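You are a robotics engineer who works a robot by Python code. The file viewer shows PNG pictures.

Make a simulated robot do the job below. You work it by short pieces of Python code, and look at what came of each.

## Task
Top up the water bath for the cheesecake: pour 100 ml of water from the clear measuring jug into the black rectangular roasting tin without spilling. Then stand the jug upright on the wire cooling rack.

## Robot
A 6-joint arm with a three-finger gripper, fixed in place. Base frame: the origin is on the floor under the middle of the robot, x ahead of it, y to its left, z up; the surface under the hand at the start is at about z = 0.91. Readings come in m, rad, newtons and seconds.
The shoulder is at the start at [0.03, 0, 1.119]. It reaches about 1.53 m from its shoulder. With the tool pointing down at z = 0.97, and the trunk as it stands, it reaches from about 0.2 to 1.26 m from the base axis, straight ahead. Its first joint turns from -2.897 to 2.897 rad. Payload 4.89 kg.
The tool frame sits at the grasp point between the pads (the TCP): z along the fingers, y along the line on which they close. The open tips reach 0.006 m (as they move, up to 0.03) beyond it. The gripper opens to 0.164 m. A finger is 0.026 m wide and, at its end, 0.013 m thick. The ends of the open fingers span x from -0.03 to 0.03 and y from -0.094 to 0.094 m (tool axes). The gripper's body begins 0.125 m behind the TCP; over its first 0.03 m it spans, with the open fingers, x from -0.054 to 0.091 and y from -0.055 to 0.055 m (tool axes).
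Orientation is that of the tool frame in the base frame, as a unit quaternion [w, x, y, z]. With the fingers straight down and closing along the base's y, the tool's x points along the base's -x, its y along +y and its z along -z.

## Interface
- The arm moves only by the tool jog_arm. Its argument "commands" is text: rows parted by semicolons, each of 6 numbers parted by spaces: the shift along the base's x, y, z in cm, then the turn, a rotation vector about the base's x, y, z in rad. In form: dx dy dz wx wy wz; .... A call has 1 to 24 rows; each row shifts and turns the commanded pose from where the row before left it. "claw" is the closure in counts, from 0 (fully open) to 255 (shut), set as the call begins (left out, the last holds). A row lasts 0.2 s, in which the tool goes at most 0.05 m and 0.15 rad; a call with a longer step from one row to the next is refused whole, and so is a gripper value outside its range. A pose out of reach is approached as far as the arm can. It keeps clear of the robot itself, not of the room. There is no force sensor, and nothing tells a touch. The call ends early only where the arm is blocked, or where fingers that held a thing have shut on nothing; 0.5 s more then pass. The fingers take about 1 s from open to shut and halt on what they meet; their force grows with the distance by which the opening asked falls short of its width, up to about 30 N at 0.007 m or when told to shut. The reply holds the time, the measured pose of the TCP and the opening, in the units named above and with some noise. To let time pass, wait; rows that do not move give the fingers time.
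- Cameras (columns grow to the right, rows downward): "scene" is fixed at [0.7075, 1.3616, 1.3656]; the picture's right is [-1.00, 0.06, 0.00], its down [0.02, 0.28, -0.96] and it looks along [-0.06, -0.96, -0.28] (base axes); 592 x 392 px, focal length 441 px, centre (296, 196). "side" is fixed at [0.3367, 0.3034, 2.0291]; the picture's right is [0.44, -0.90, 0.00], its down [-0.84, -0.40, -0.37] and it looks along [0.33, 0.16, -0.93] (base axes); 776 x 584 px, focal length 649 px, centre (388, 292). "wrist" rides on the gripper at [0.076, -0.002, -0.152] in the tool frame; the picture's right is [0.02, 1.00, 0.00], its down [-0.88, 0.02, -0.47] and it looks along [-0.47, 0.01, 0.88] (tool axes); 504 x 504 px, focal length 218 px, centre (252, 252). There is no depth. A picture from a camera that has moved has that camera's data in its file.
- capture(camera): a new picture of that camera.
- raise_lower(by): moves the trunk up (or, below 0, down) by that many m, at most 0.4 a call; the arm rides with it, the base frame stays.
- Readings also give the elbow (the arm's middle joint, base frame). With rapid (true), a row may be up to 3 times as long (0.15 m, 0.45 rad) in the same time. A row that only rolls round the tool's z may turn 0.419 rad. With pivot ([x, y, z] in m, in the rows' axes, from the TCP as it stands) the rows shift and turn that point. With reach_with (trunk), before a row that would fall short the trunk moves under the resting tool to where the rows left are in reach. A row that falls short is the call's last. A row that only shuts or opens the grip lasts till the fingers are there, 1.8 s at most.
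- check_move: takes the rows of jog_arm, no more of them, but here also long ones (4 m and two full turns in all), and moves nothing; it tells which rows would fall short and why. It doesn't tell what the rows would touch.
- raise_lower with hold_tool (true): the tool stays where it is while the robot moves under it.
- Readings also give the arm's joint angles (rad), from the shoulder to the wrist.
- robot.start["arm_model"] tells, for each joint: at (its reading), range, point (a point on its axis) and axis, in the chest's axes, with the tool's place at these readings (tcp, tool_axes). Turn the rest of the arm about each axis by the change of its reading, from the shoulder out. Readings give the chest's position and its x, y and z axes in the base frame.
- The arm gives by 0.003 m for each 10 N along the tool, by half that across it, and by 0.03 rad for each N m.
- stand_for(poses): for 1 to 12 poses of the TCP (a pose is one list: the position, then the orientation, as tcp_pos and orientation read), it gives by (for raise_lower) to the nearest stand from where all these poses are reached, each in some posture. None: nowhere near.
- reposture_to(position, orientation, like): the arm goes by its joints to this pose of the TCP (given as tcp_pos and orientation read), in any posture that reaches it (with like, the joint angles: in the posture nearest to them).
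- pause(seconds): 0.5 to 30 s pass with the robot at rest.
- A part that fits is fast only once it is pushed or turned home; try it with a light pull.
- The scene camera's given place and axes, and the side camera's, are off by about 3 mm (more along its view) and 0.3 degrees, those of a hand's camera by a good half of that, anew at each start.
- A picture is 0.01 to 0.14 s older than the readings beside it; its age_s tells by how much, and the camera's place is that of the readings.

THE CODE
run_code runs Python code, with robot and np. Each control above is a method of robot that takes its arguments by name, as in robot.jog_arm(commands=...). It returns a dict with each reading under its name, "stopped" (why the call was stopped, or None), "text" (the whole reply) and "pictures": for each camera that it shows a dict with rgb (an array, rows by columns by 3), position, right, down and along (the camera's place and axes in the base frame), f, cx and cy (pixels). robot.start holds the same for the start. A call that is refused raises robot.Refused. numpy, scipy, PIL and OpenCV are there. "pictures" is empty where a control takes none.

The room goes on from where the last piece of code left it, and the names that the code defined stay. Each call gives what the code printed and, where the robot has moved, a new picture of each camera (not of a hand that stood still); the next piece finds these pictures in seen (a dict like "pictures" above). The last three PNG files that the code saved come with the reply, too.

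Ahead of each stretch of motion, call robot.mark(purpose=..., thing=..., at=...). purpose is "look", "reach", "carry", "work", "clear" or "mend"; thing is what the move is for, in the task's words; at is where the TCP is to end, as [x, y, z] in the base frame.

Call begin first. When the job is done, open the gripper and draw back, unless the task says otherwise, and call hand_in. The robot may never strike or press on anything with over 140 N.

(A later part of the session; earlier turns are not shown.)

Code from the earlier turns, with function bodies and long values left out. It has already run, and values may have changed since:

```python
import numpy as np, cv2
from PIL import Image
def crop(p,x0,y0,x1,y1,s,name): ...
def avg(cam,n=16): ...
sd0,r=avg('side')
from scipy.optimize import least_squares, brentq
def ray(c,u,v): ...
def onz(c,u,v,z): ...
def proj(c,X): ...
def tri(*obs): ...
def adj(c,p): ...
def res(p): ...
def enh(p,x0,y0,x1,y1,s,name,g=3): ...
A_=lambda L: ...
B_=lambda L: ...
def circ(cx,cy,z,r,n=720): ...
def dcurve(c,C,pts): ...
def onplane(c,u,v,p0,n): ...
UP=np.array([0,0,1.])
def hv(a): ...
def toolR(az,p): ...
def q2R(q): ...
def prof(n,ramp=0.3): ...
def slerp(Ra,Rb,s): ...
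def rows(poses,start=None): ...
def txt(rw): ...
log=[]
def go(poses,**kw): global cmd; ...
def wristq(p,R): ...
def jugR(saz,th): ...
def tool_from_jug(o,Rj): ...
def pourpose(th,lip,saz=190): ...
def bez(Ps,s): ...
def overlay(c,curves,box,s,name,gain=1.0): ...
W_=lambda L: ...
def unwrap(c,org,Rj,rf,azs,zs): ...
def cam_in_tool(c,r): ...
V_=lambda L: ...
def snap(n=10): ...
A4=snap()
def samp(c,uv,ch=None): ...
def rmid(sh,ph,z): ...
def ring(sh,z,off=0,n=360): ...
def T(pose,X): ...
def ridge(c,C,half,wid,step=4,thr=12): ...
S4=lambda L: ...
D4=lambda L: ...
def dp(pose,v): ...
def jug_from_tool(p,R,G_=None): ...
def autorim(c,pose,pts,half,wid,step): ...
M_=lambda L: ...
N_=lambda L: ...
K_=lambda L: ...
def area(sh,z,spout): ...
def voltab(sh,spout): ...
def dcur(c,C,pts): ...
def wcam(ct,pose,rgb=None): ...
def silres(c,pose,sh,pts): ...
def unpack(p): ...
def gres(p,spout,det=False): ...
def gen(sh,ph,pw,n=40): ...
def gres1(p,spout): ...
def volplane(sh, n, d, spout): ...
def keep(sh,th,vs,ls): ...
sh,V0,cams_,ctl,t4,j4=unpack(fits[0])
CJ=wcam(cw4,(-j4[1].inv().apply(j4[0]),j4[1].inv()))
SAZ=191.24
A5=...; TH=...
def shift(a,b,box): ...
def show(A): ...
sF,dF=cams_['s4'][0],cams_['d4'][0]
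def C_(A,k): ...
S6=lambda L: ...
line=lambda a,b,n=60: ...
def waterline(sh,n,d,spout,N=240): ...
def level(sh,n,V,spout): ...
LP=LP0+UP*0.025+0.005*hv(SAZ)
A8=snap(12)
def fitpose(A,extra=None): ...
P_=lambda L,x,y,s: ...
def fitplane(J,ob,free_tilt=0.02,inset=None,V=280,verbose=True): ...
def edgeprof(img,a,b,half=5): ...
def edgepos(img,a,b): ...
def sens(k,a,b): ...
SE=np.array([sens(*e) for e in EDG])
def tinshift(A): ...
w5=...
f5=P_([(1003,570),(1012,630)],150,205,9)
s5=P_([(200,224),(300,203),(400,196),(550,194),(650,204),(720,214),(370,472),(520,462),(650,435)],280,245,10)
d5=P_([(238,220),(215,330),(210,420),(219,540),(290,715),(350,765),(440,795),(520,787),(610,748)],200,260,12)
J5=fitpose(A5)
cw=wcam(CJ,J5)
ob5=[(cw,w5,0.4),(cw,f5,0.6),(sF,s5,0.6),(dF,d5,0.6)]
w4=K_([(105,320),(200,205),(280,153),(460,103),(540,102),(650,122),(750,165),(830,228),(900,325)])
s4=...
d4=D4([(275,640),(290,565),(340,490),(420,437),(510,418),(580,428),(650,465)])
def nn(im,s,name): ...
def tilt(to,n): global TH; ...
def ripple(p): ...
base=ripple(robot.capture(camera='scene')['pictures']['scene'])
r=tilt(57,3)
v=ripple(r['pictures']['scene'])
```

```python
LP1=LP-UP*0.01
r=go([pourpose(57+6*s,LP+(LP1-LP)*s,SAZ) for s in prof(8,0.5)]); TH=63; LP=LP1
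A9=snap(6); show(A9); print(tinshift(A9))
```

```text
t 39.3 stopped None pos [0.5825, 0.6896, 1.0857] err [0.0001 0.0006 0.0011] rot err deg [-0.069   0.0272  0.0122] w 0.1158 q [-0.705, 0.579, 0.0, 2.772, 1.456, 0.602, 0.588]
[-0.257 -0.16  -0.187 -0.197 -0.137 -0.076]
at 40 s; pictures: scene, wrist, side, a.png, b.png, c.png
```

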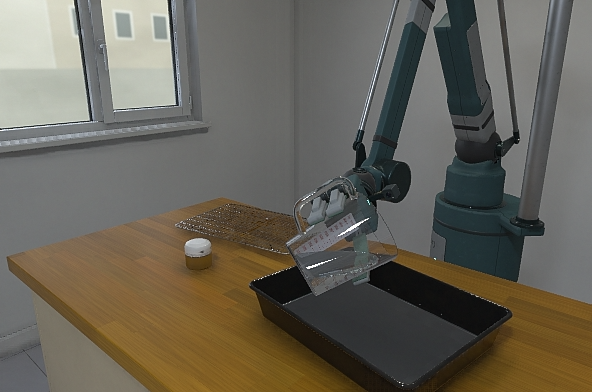

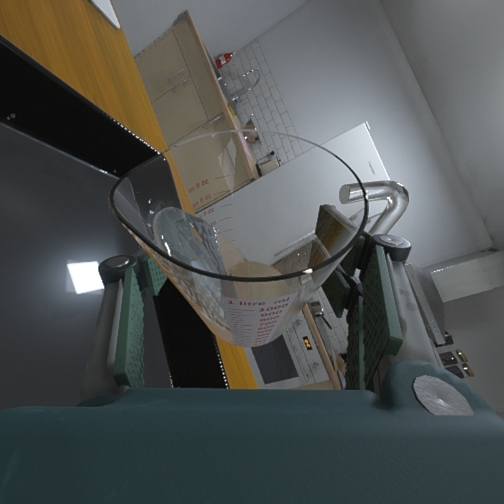

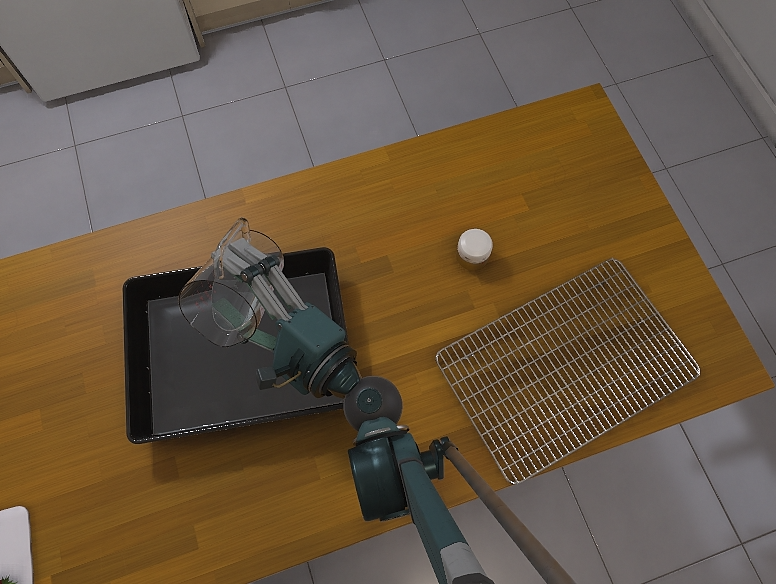

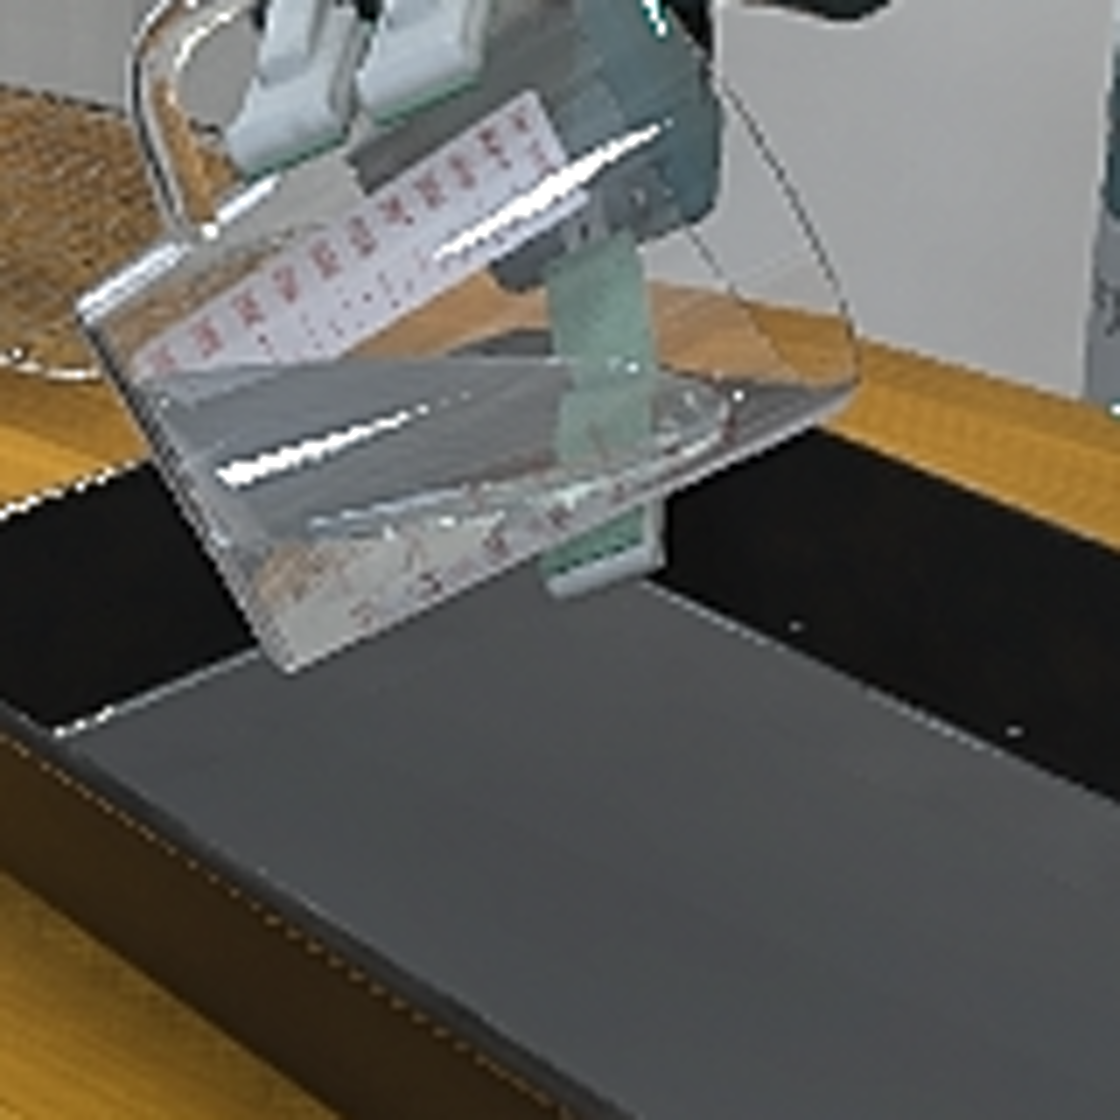

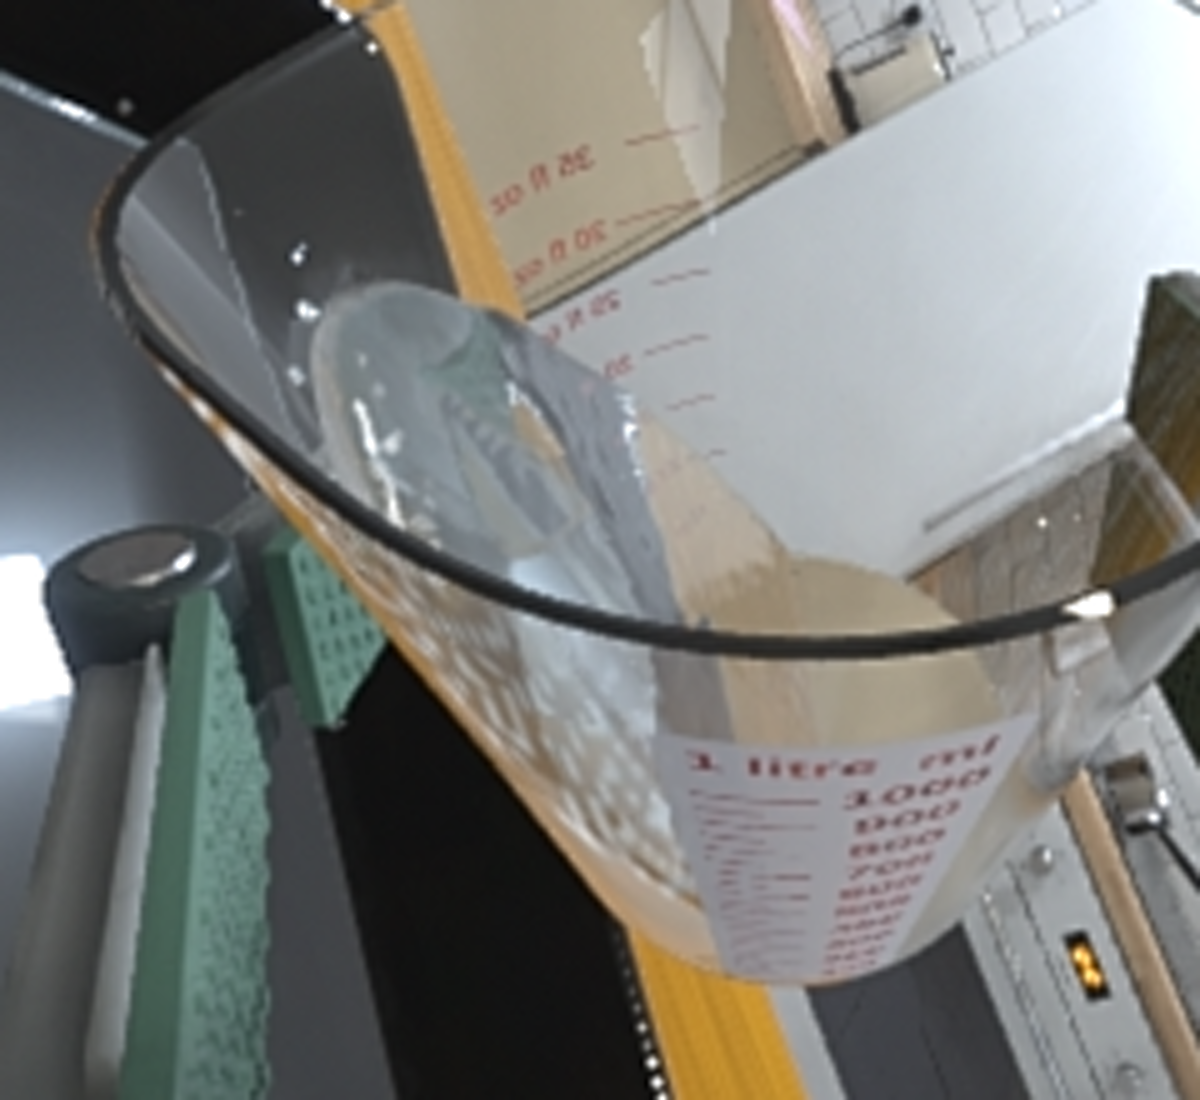

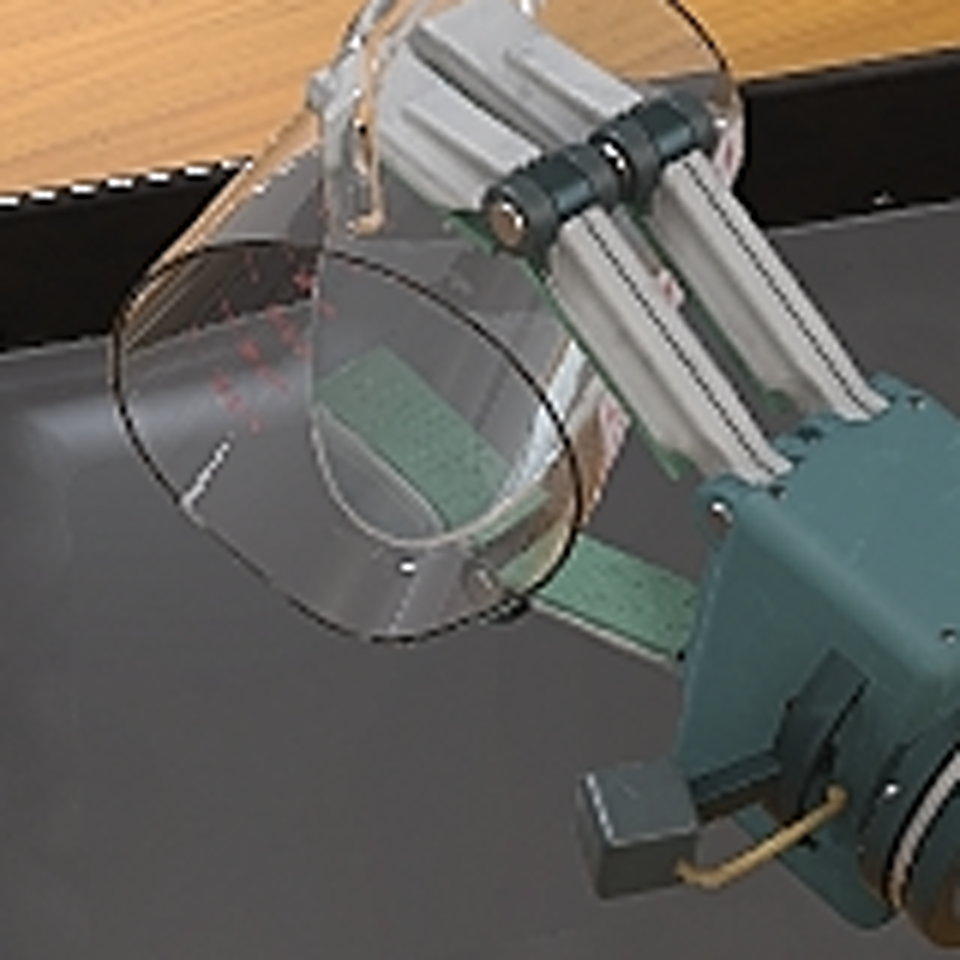

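```python
A9=snap(12)
def show2(A):
    crop(A['w']['rgb']*1.6,100,170,280,300,7,'a.png')
    crop(A['s']['rgb']*1.7,280,230,405,305,10,'b.png')
    crop(A['d']['rgb']*1.7,195,265,275,355,11,'c.png')
show2(A9); J9=fitpose(A9); print(J9[0],J9[1].as_euler('ZYX',degrees=True)); print(tinshift(A9))
print('from reading',(q2R(A9['r']['orientation'])*(t4[1].inv()*j4[1])).as_euler('ZYX',degrees=True))
```

```text
[0.6583 0.6985 1.0427] [-169.0552   62.7837    0.3955]
[-0.256 -0.16  -0.187 -0.196 -0.133 -0.075]
from reading [-168.8687   62.7321    0.2849]
at 40 s; pictures: a.png, b.png, c.png
```

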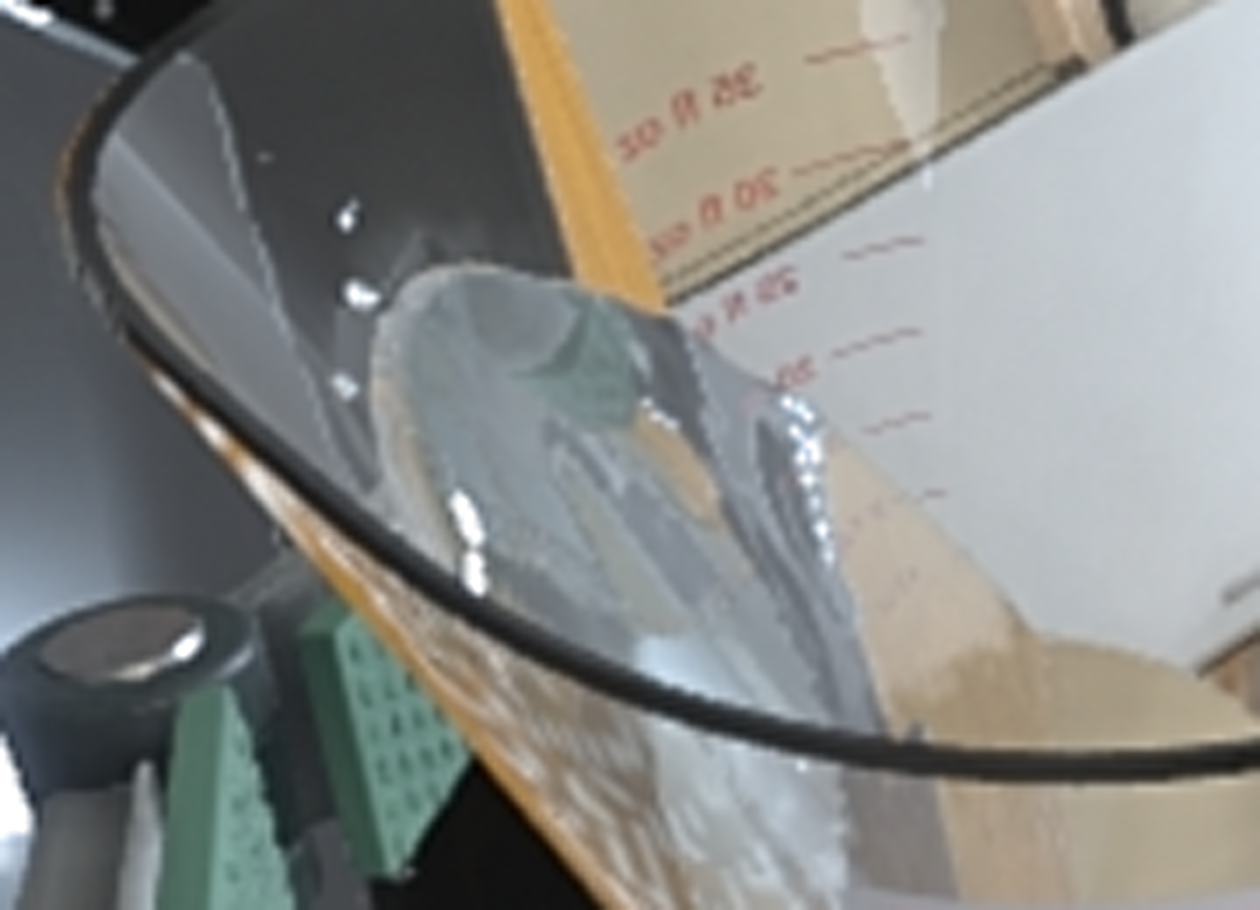

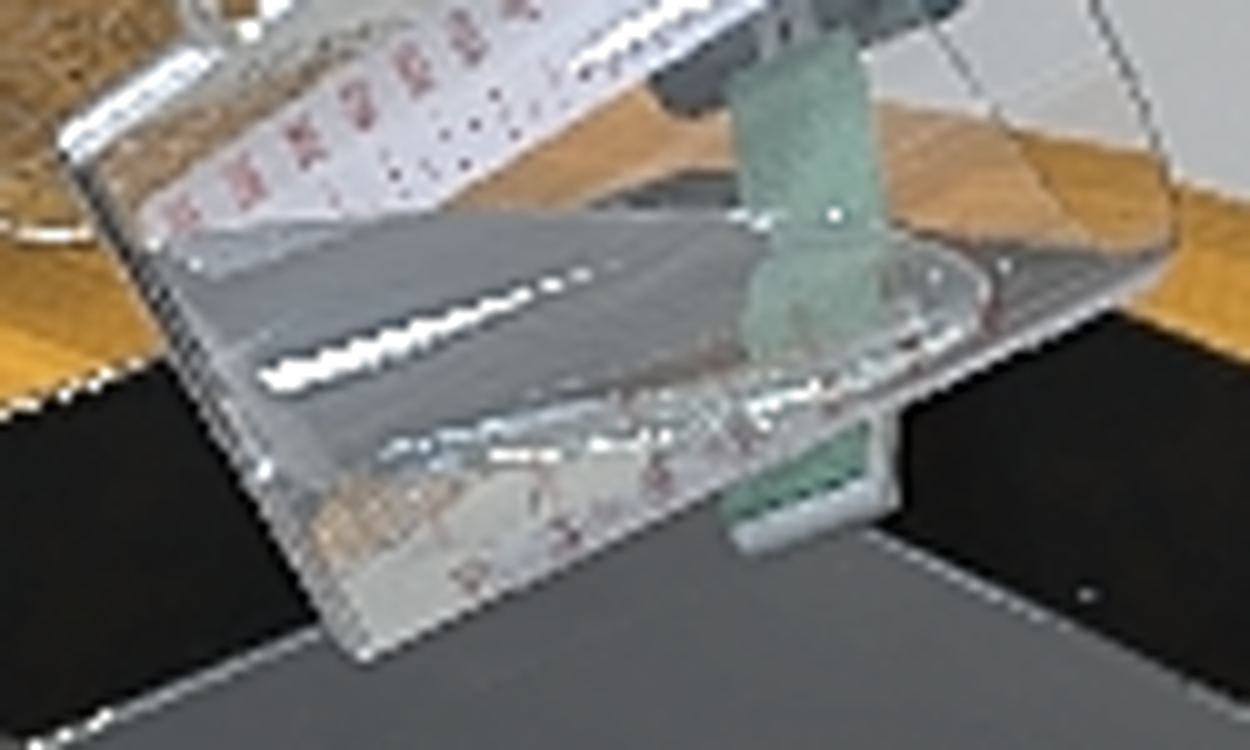

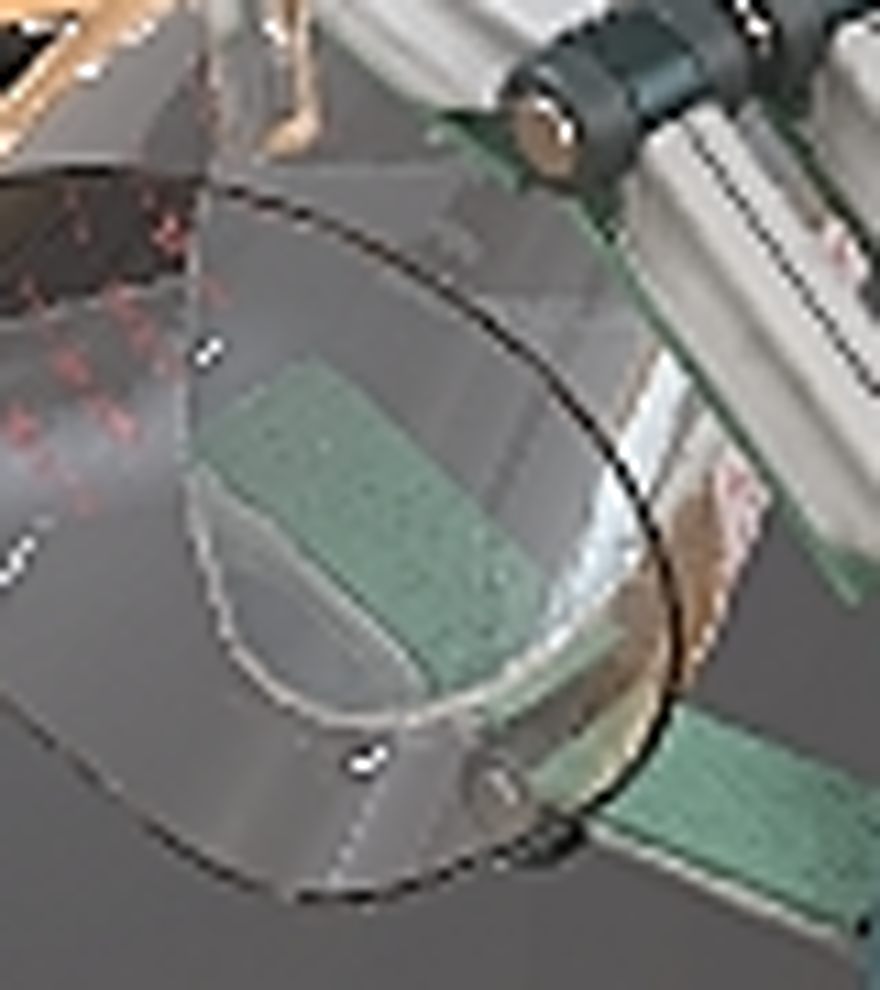

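```python
w9=P_([(380,470),(370,390),(380,320),(415,275),(470,262),(530,272),(600,290),(670,316),(740,368),(810,405),(880,472),(960,556),(1015,615)],100,170,7)
f9=P_([(1045,700),(1068,830)],100,170,7)
s9=P_([(200,237),(300,221),(400,213),(520,211),(640,213),(750,215),(900,236),(965,262),(990,295),(520,455),(620,444)],280,230,10)
d9=P_([(198,230),(188,320),(183,420),(190,520),(218,630),(270,702),(350,730),(430,724),(500,692),(560,645)],195,265,11)
cw=wcam(CJ,J9); ob9=[(cw,w9,0.4),(cw,f9,0.6),(sF,s9,0.6),(dF,d9,0.6)]
fitplane(J9,ob9,V=236); fitplane(J9,ob9,0.003,V=236);
# floor edge of the jug, seen directly in the wrist picture
for u,v in P_([(1060,638),(1120,648),(1190,675)],100,170,7):
    zf=brentq(lambda z:np.hypot(*onz(CJ,u,v,z)[:2])-(sh[0]-0.001+(sh[1]-sh[0])*z/sh[2]),-0.02,0.03); print(zf)
```

```text
V frustum 235.4  V spout 260.0  tilt of plane in jug 62.58 slosh [ 0.2384 -0.1673] inset -0.63 freeboard circle 9.0 spout -0.8 cost 12.0
[ 0.7 -0.3  0.1  0.9 -0.5 -2.3 -0.9  1.6 -1.1  3.   0.8 -0.7 -0.3 -0.   0.5 -0.7  0.1  0.1 -0.4 -0.7  0.   0.4  0.2 -0.6 -2.2 -1.4 -0.2 -0.6 -0.5
 -0.2  0.9  1.5  0.4  0.2 -0.4 -1.4  0.2 -0.1 -0.1]
V frustum 236.0  V spout 260.8  tilt of plane in jug 62.65 slosh [ 0.1061 -0.1127] inset -0.53 freeboard circle 8.8 spout -1.0 cost 12.6
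[ 0.9 -0.2  0.   0.7 -0.6 -2.3 -0.8  1.7 -0.9  3.3  1.1 -0.4  0.1  0.2  0.6 -0.8  0.   0.  -0.5 -0.8 -0.2  0.2 -0.  -0.7 -2.2 -1.4 -0.  -0.4 -0.4
 -0.1  0.9  1.4  0.3  0.1 -0.4 -1.4  0.6 -0.7 -0.1]
0.0013505040393948103
0.0013169783684207638
0.0013203331975281233
at 40 s; pictures: none, as the robot has not moved
```

```python
r=tilt(69.7,10)
a=[robot.capture(camera=c)['pictures'][c] for c in('scene','wrist')]
crop(np.asarray(a[0]['rgb'],float)*1.6,275,200,445,370,6,'a.png'); crop(np.asarray(a[1]['rgb'],float)*1.6,0,130,300,350,4,'b.png')
```

```text
t 41.9 stopped None pos [0.5794, 0.6879, 1.0959] err [ 0.0015 -0.0002  0.0014] rot err deg [-0.0309  0.111   0.3858] w 0.1158 q [-0.707, 0.588, 0.0, 2.787, 1.548, 0.599, 0.407]
at 42 s; pictures: scene, wrist, side, a.png, b.png
```

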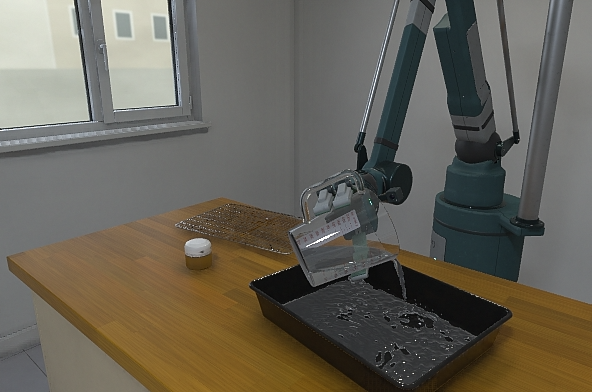

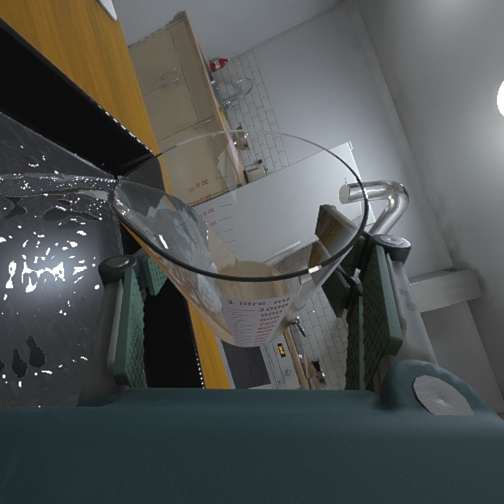

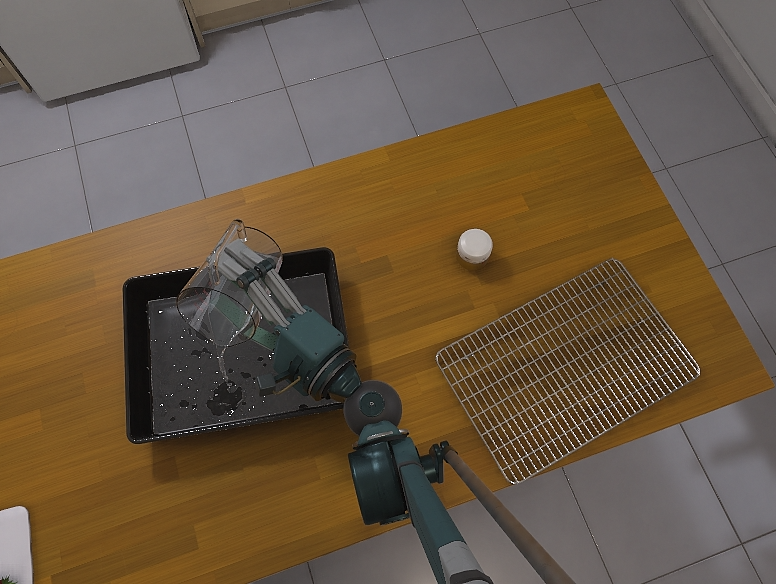

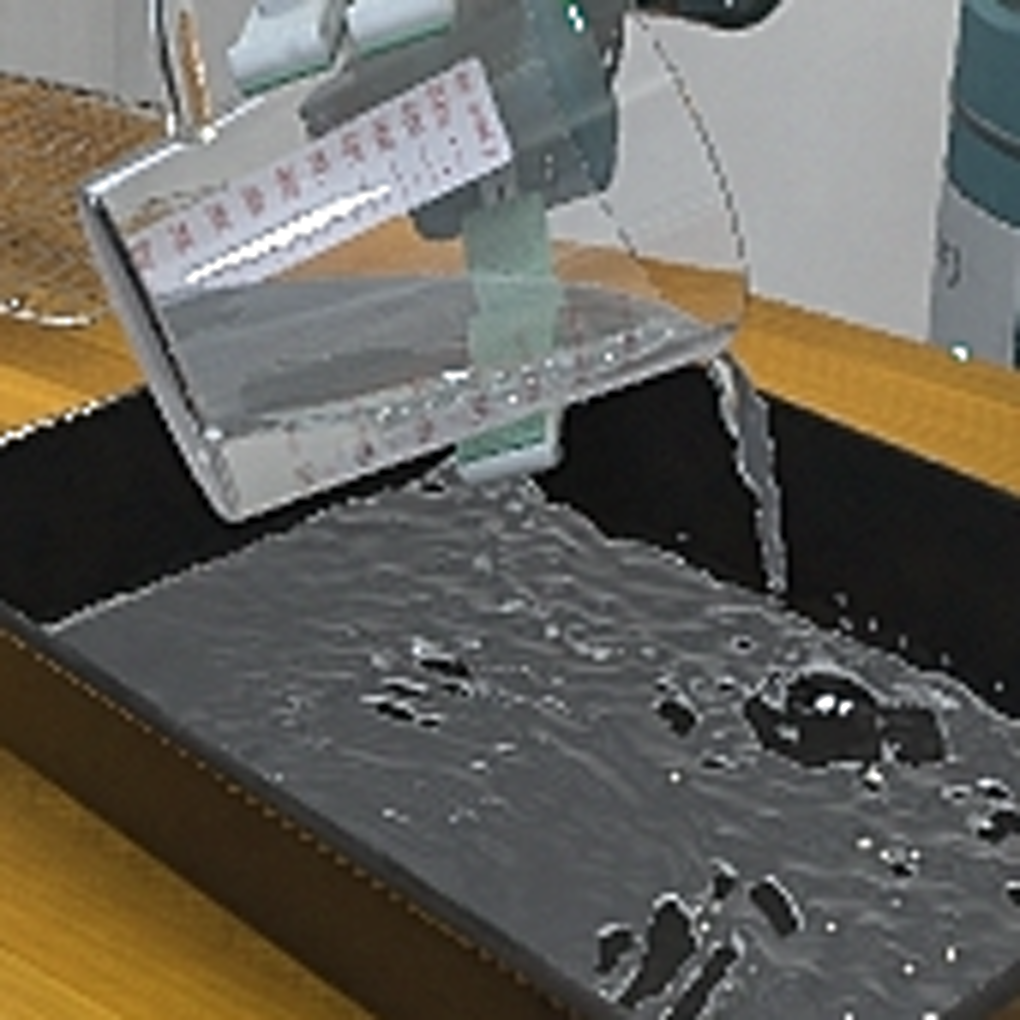

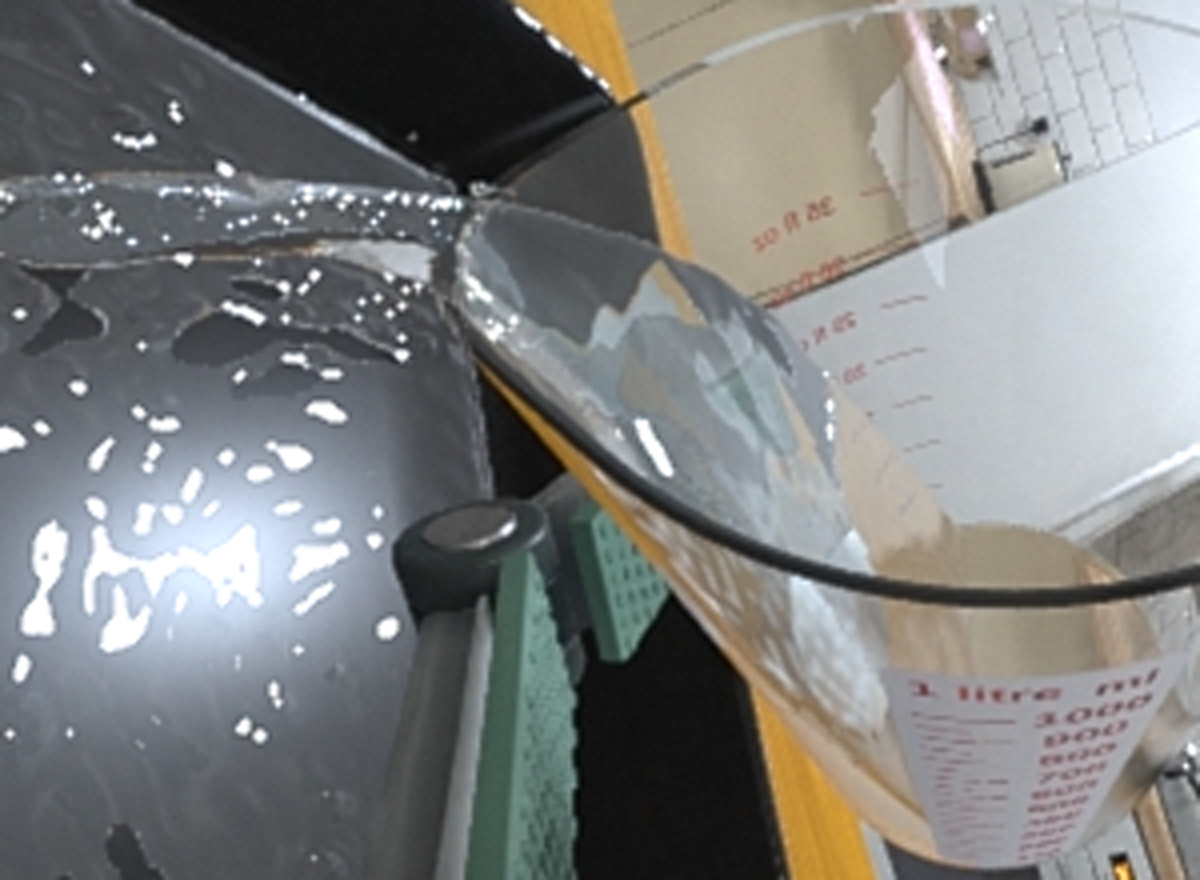

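```python
B1=snap(4); show2(B1); print(tinshift(B1))
```

```text
[-0.118 -0.341  0.418 -0.082  0.053  0.163]
at 46 s; pictures: a.png, b.png, c.png
```

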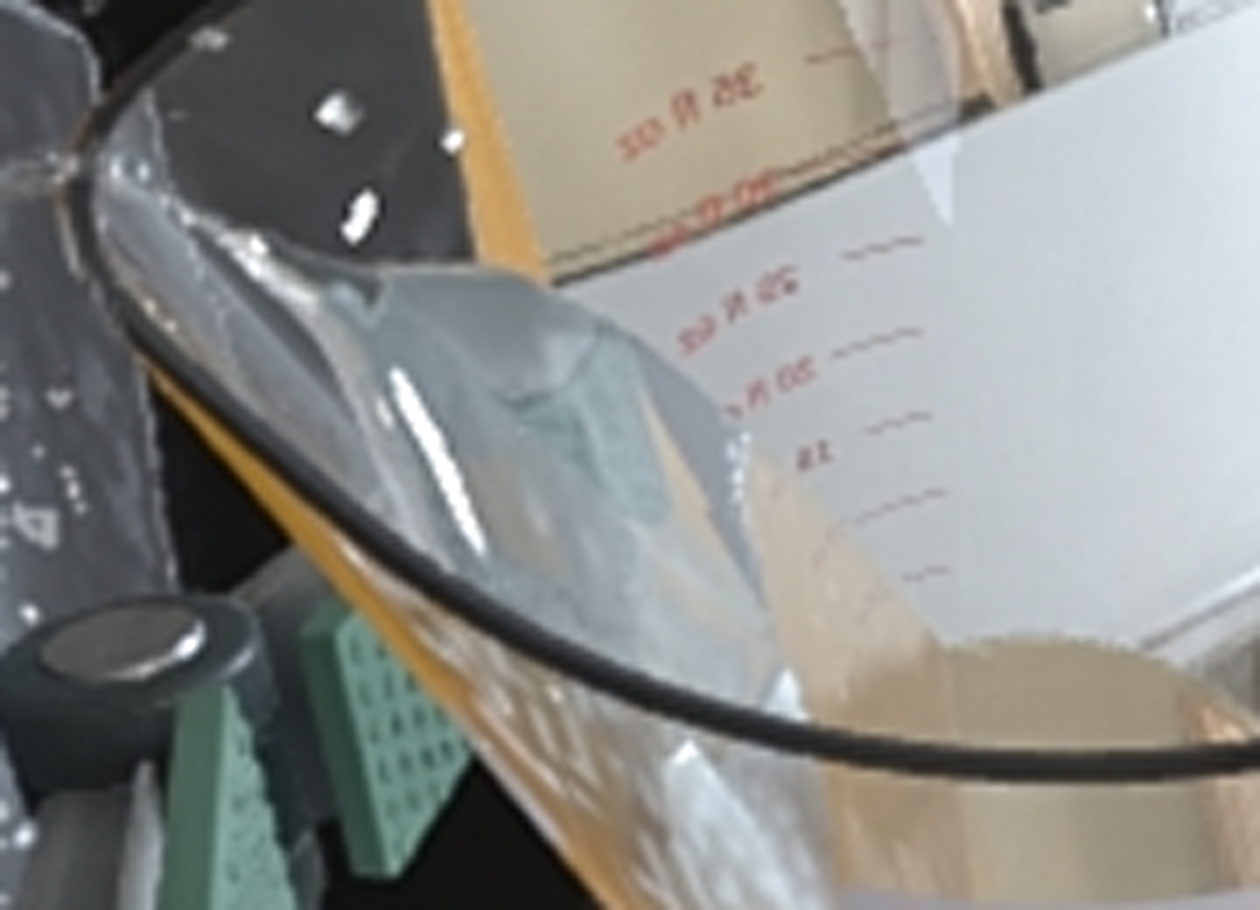

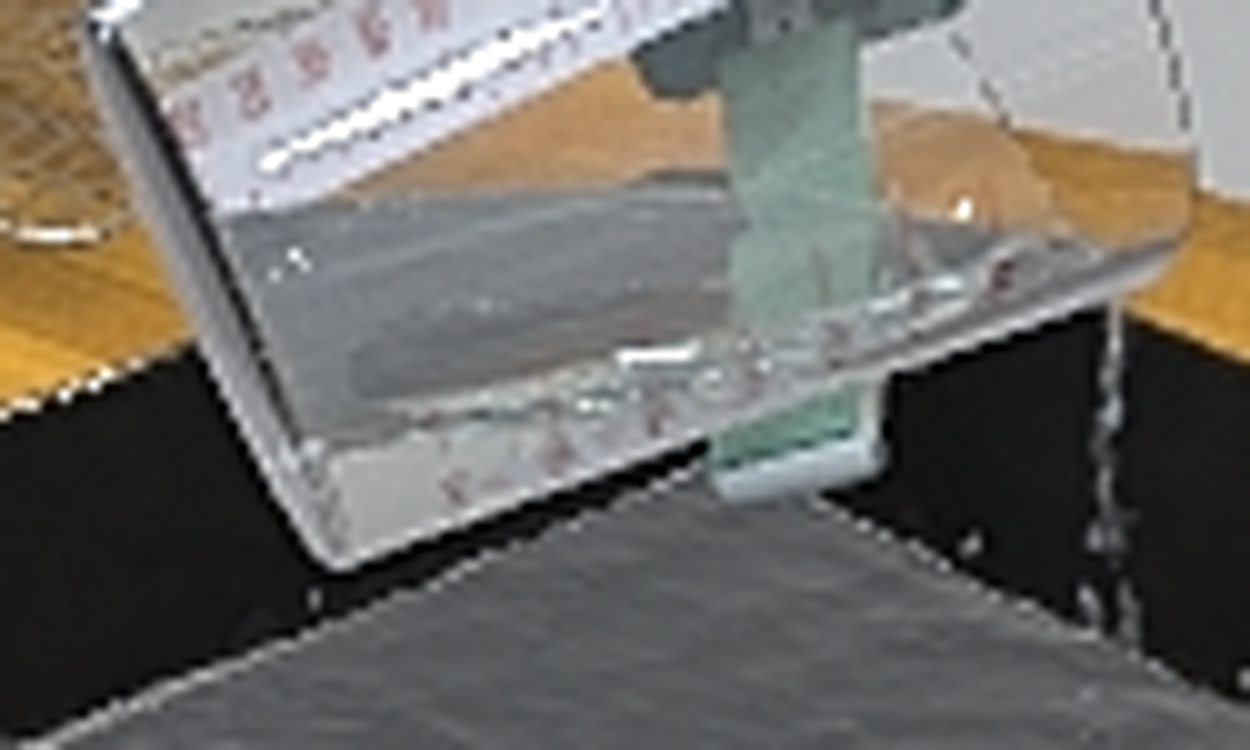

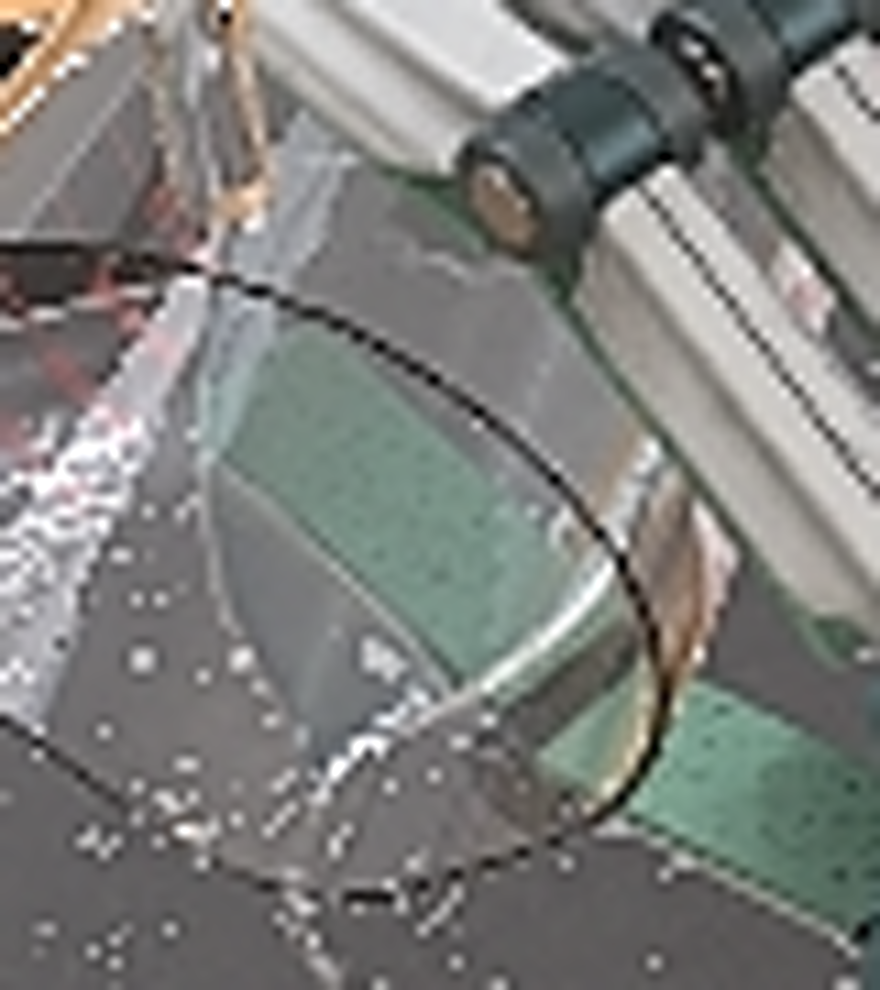

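```python
LP1=LP+UP*0.012
r=go([pourpose(69.7-9.7*s,LP+(LP1-LP)*s,SAZ) for s in (0.2,0.45,0.7,0.87,0.97,1.0)]); TH=60; LP=LP1
r=robot.pause(seconds=2.5); log.append(r)
B2=snap(10); show2(B2); print(tinshift(B2))
JB1=fitpose(B1); print(JB1[1].as_euler('ZYX',degrees=True))
wb=P_([(480,266),(550,288),(640,343),(720,418),(800,500),(880,583),(930,635)],100,170,7); fb=P_([(950,700),(967,830)],100,170,7)
sb=P_([(250,210),(400,195),(550,188),(700,190)],280,230,10); db=P_([(198,400),(202,500),(218,600),(520,665),(590,590)],195,265,11)
cw=wcam(CJ,JB1); fitplane(JB1,[(cw,wb,0.4),(cw,fb,0.6),(sF,sb,0.6),(dF,db,0.6)],0.005,V=160);
```

```text
t 50.5 stopped None pos [0.5864, 0.6905, 1.0931] err [0.0023 0.0012 0.0011] rot err deg [ 0.1087 -0.2338  0.2021] w 0.1158 q [-0.7, 0.559, 0.0, 2.744, 1.422, 0.614, 0.658]
[-0.765 -0.601 -0.525 -0.515 -0.465 -0.108]
[-168.7445   69.5874    0.2938]
V frustum 156.9  V spout 185.0  tilt of plane in jug 69.55 slosh [-0.0851 -0.0541] inset 0.58 freeboard circle 4.2 spout -6.3 cost 6.0
[-2.   0.9  2.  -0.6 -2.  -1.   0.8  0.1  0.3 -0.3  0.4  0.5  0.2  1.2  0.5  0.2  0.4 -0.3 -0.3 -0.2  0.1]
at 54 s; pictures: scene, wrist, side, a.png, b.png, c.png
```

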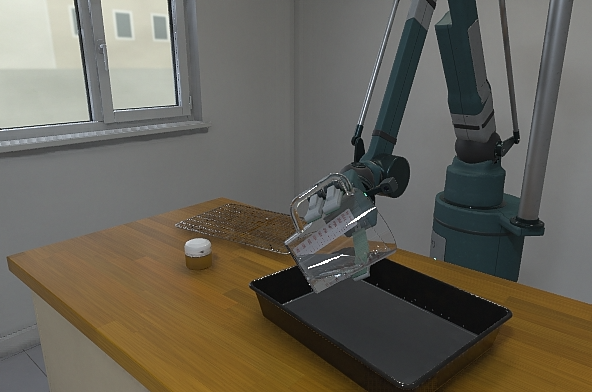

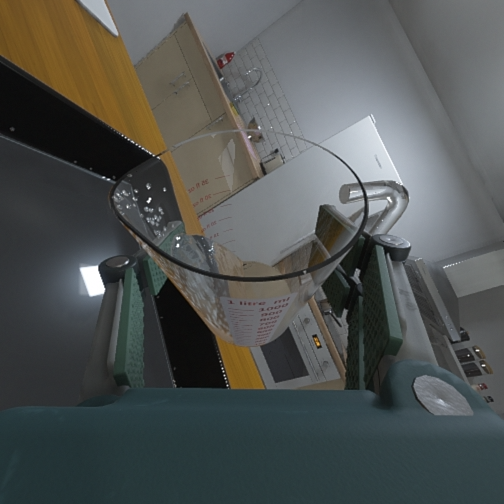

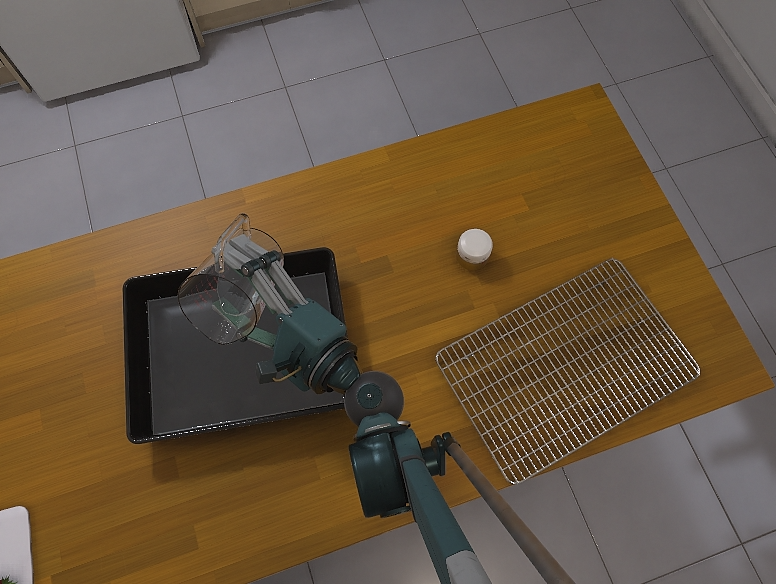

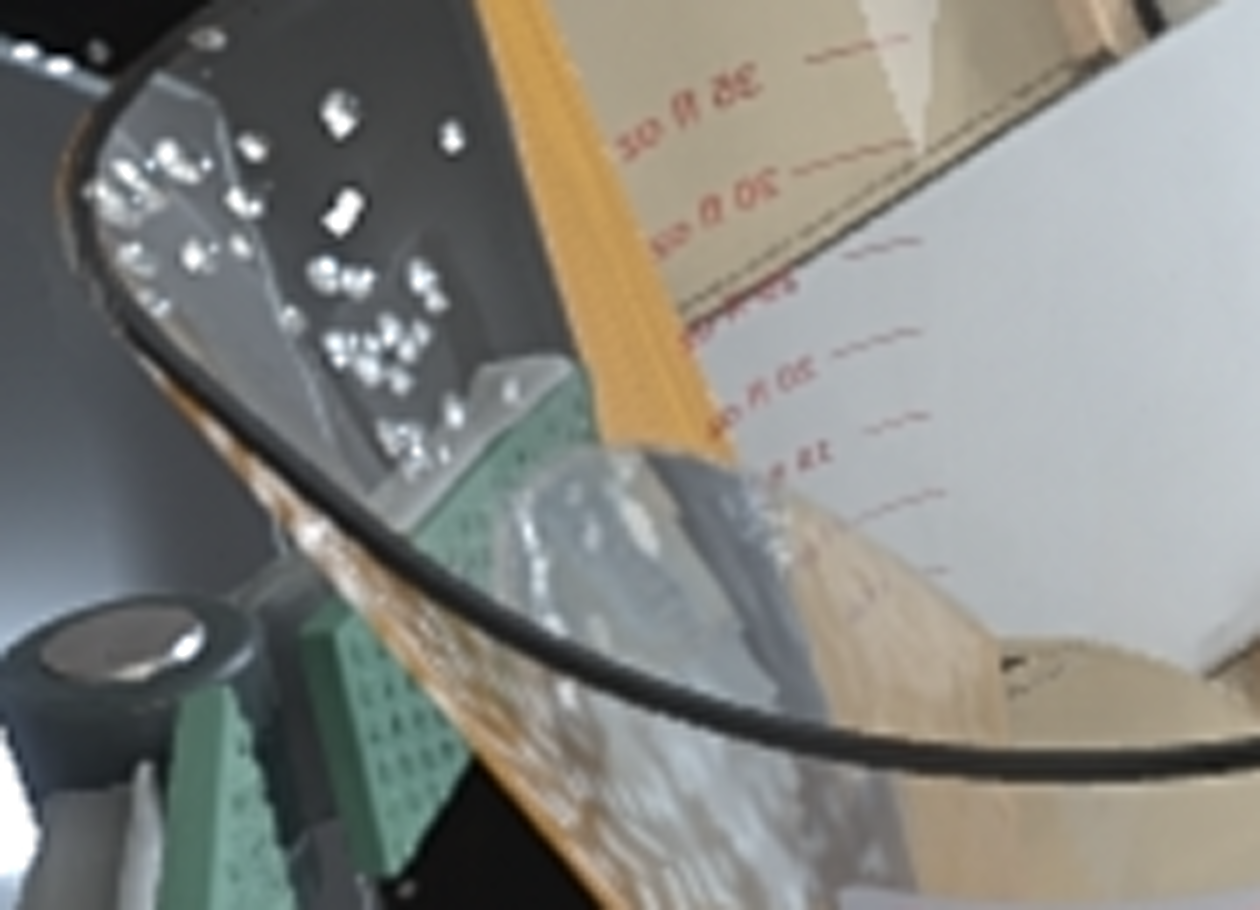

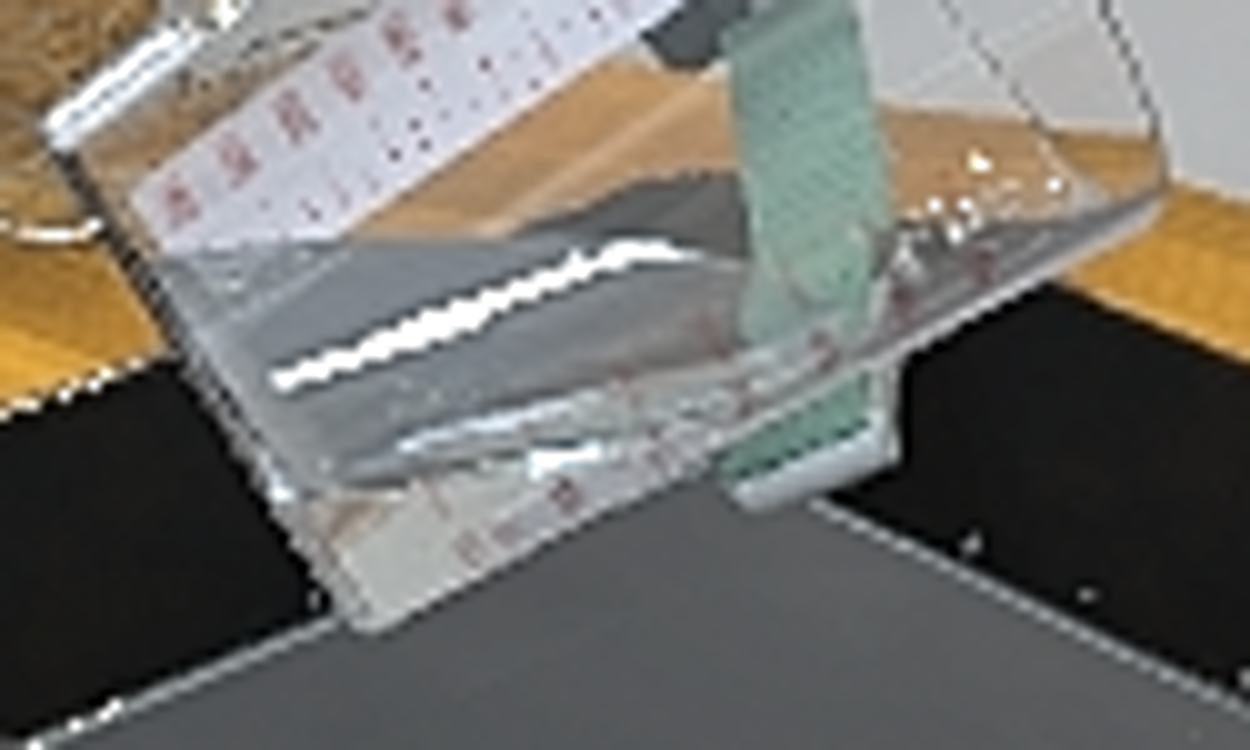

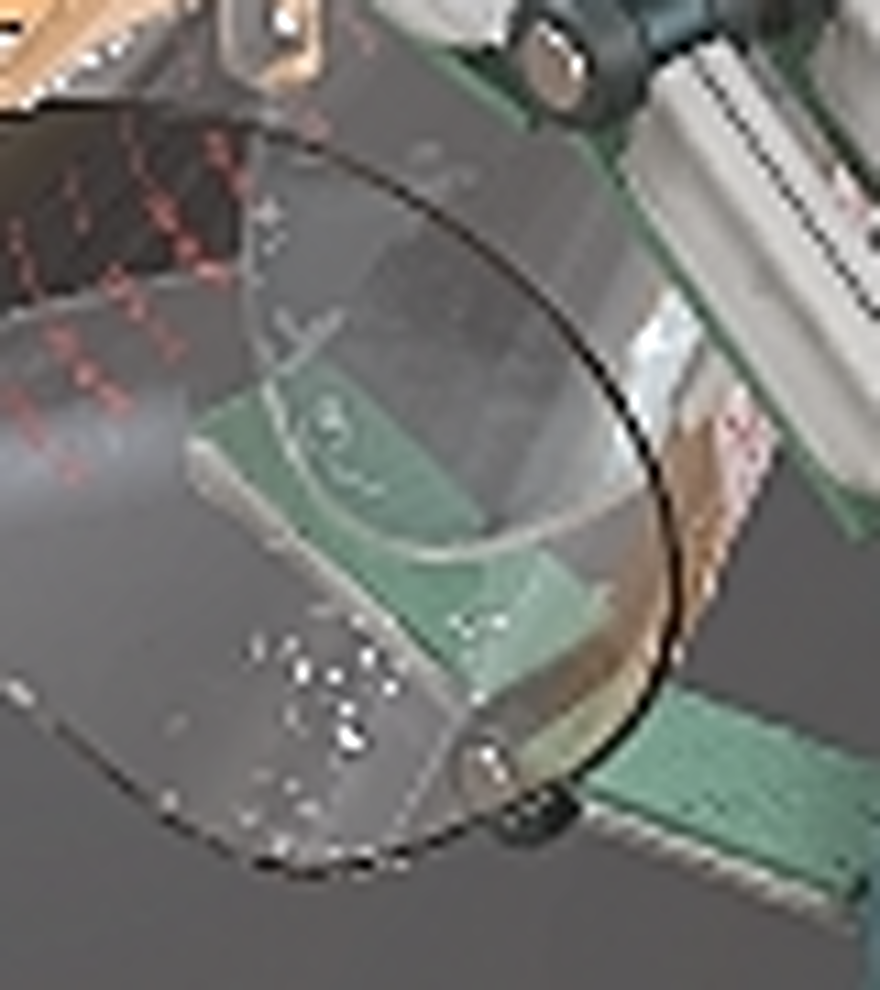

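```python
JB2=fitpose(B2); print(JB2[1].as_euler('ZYX',degrees=True))
wb=P_([(492,570),(500,510),(540,463),(600,443),(670,446),(730,461),(800,496),(870,541),(940,592),(985,630)],100,170,7); fb=P_([(1003,700),(1022,830)],100,170,7)
sb=P_([(200,251),(300,241),(400,238),(480,238),(700,257),(370,487),(560,462)],280,230,10); db=P_([(247,170),(242,260),(252,350),(280,440),(325,515),(390,558),(460,562),(540,540),(610,508)],195,265,11)
cw=wcam(CJ,JB2); obB=[(cw,wb,0.4),(cw,fb,0.6),(sF,sb,0.6),(dF,db,0.6)]; fitplane(JB2,obB,0.02,V=150);
B3=snap(10); ts=tinshift(B3); print(ts,ts/(SE@[1,0.27])*80.2, tinshift(A9)/(SE@[1,0.27])*80.2)
crop(B3['w']['rgb']*2.2,0,60,250,400,3.5,'a.png')
```

```text
[-168.8166   60.111     0.4139]
V frustum 144.6  V spout 157.9  tilt of plane in jug 60.06 slosh [0.6956 0.0794] inset -0.86 freeboard circle 22.7 spout 13.1 cost 3.7
[-0.5  0.7 -0.3 -0.7 -0.2  0.7 -0.3 -0.9 -0.3  0.1  0.2  0.8 -0.4 -0.1 -0.3 -0.4 -0.5 -1.1 -0.   0.3  0.5  0.3  0.1  0.8  1.1  0.3 -0.2  0.4  0.6
  0.1 -0.1]
[-0.764 -0.601 -0.522 -0.513 -0.462 -0.106] [118.3755  99.6772 122.5555 115.4841 105.5313  63.8472] [39.6651 26.5364 43.904  44.1226 30.3802 45.1749]
at 54 s; pictures: a.png
```

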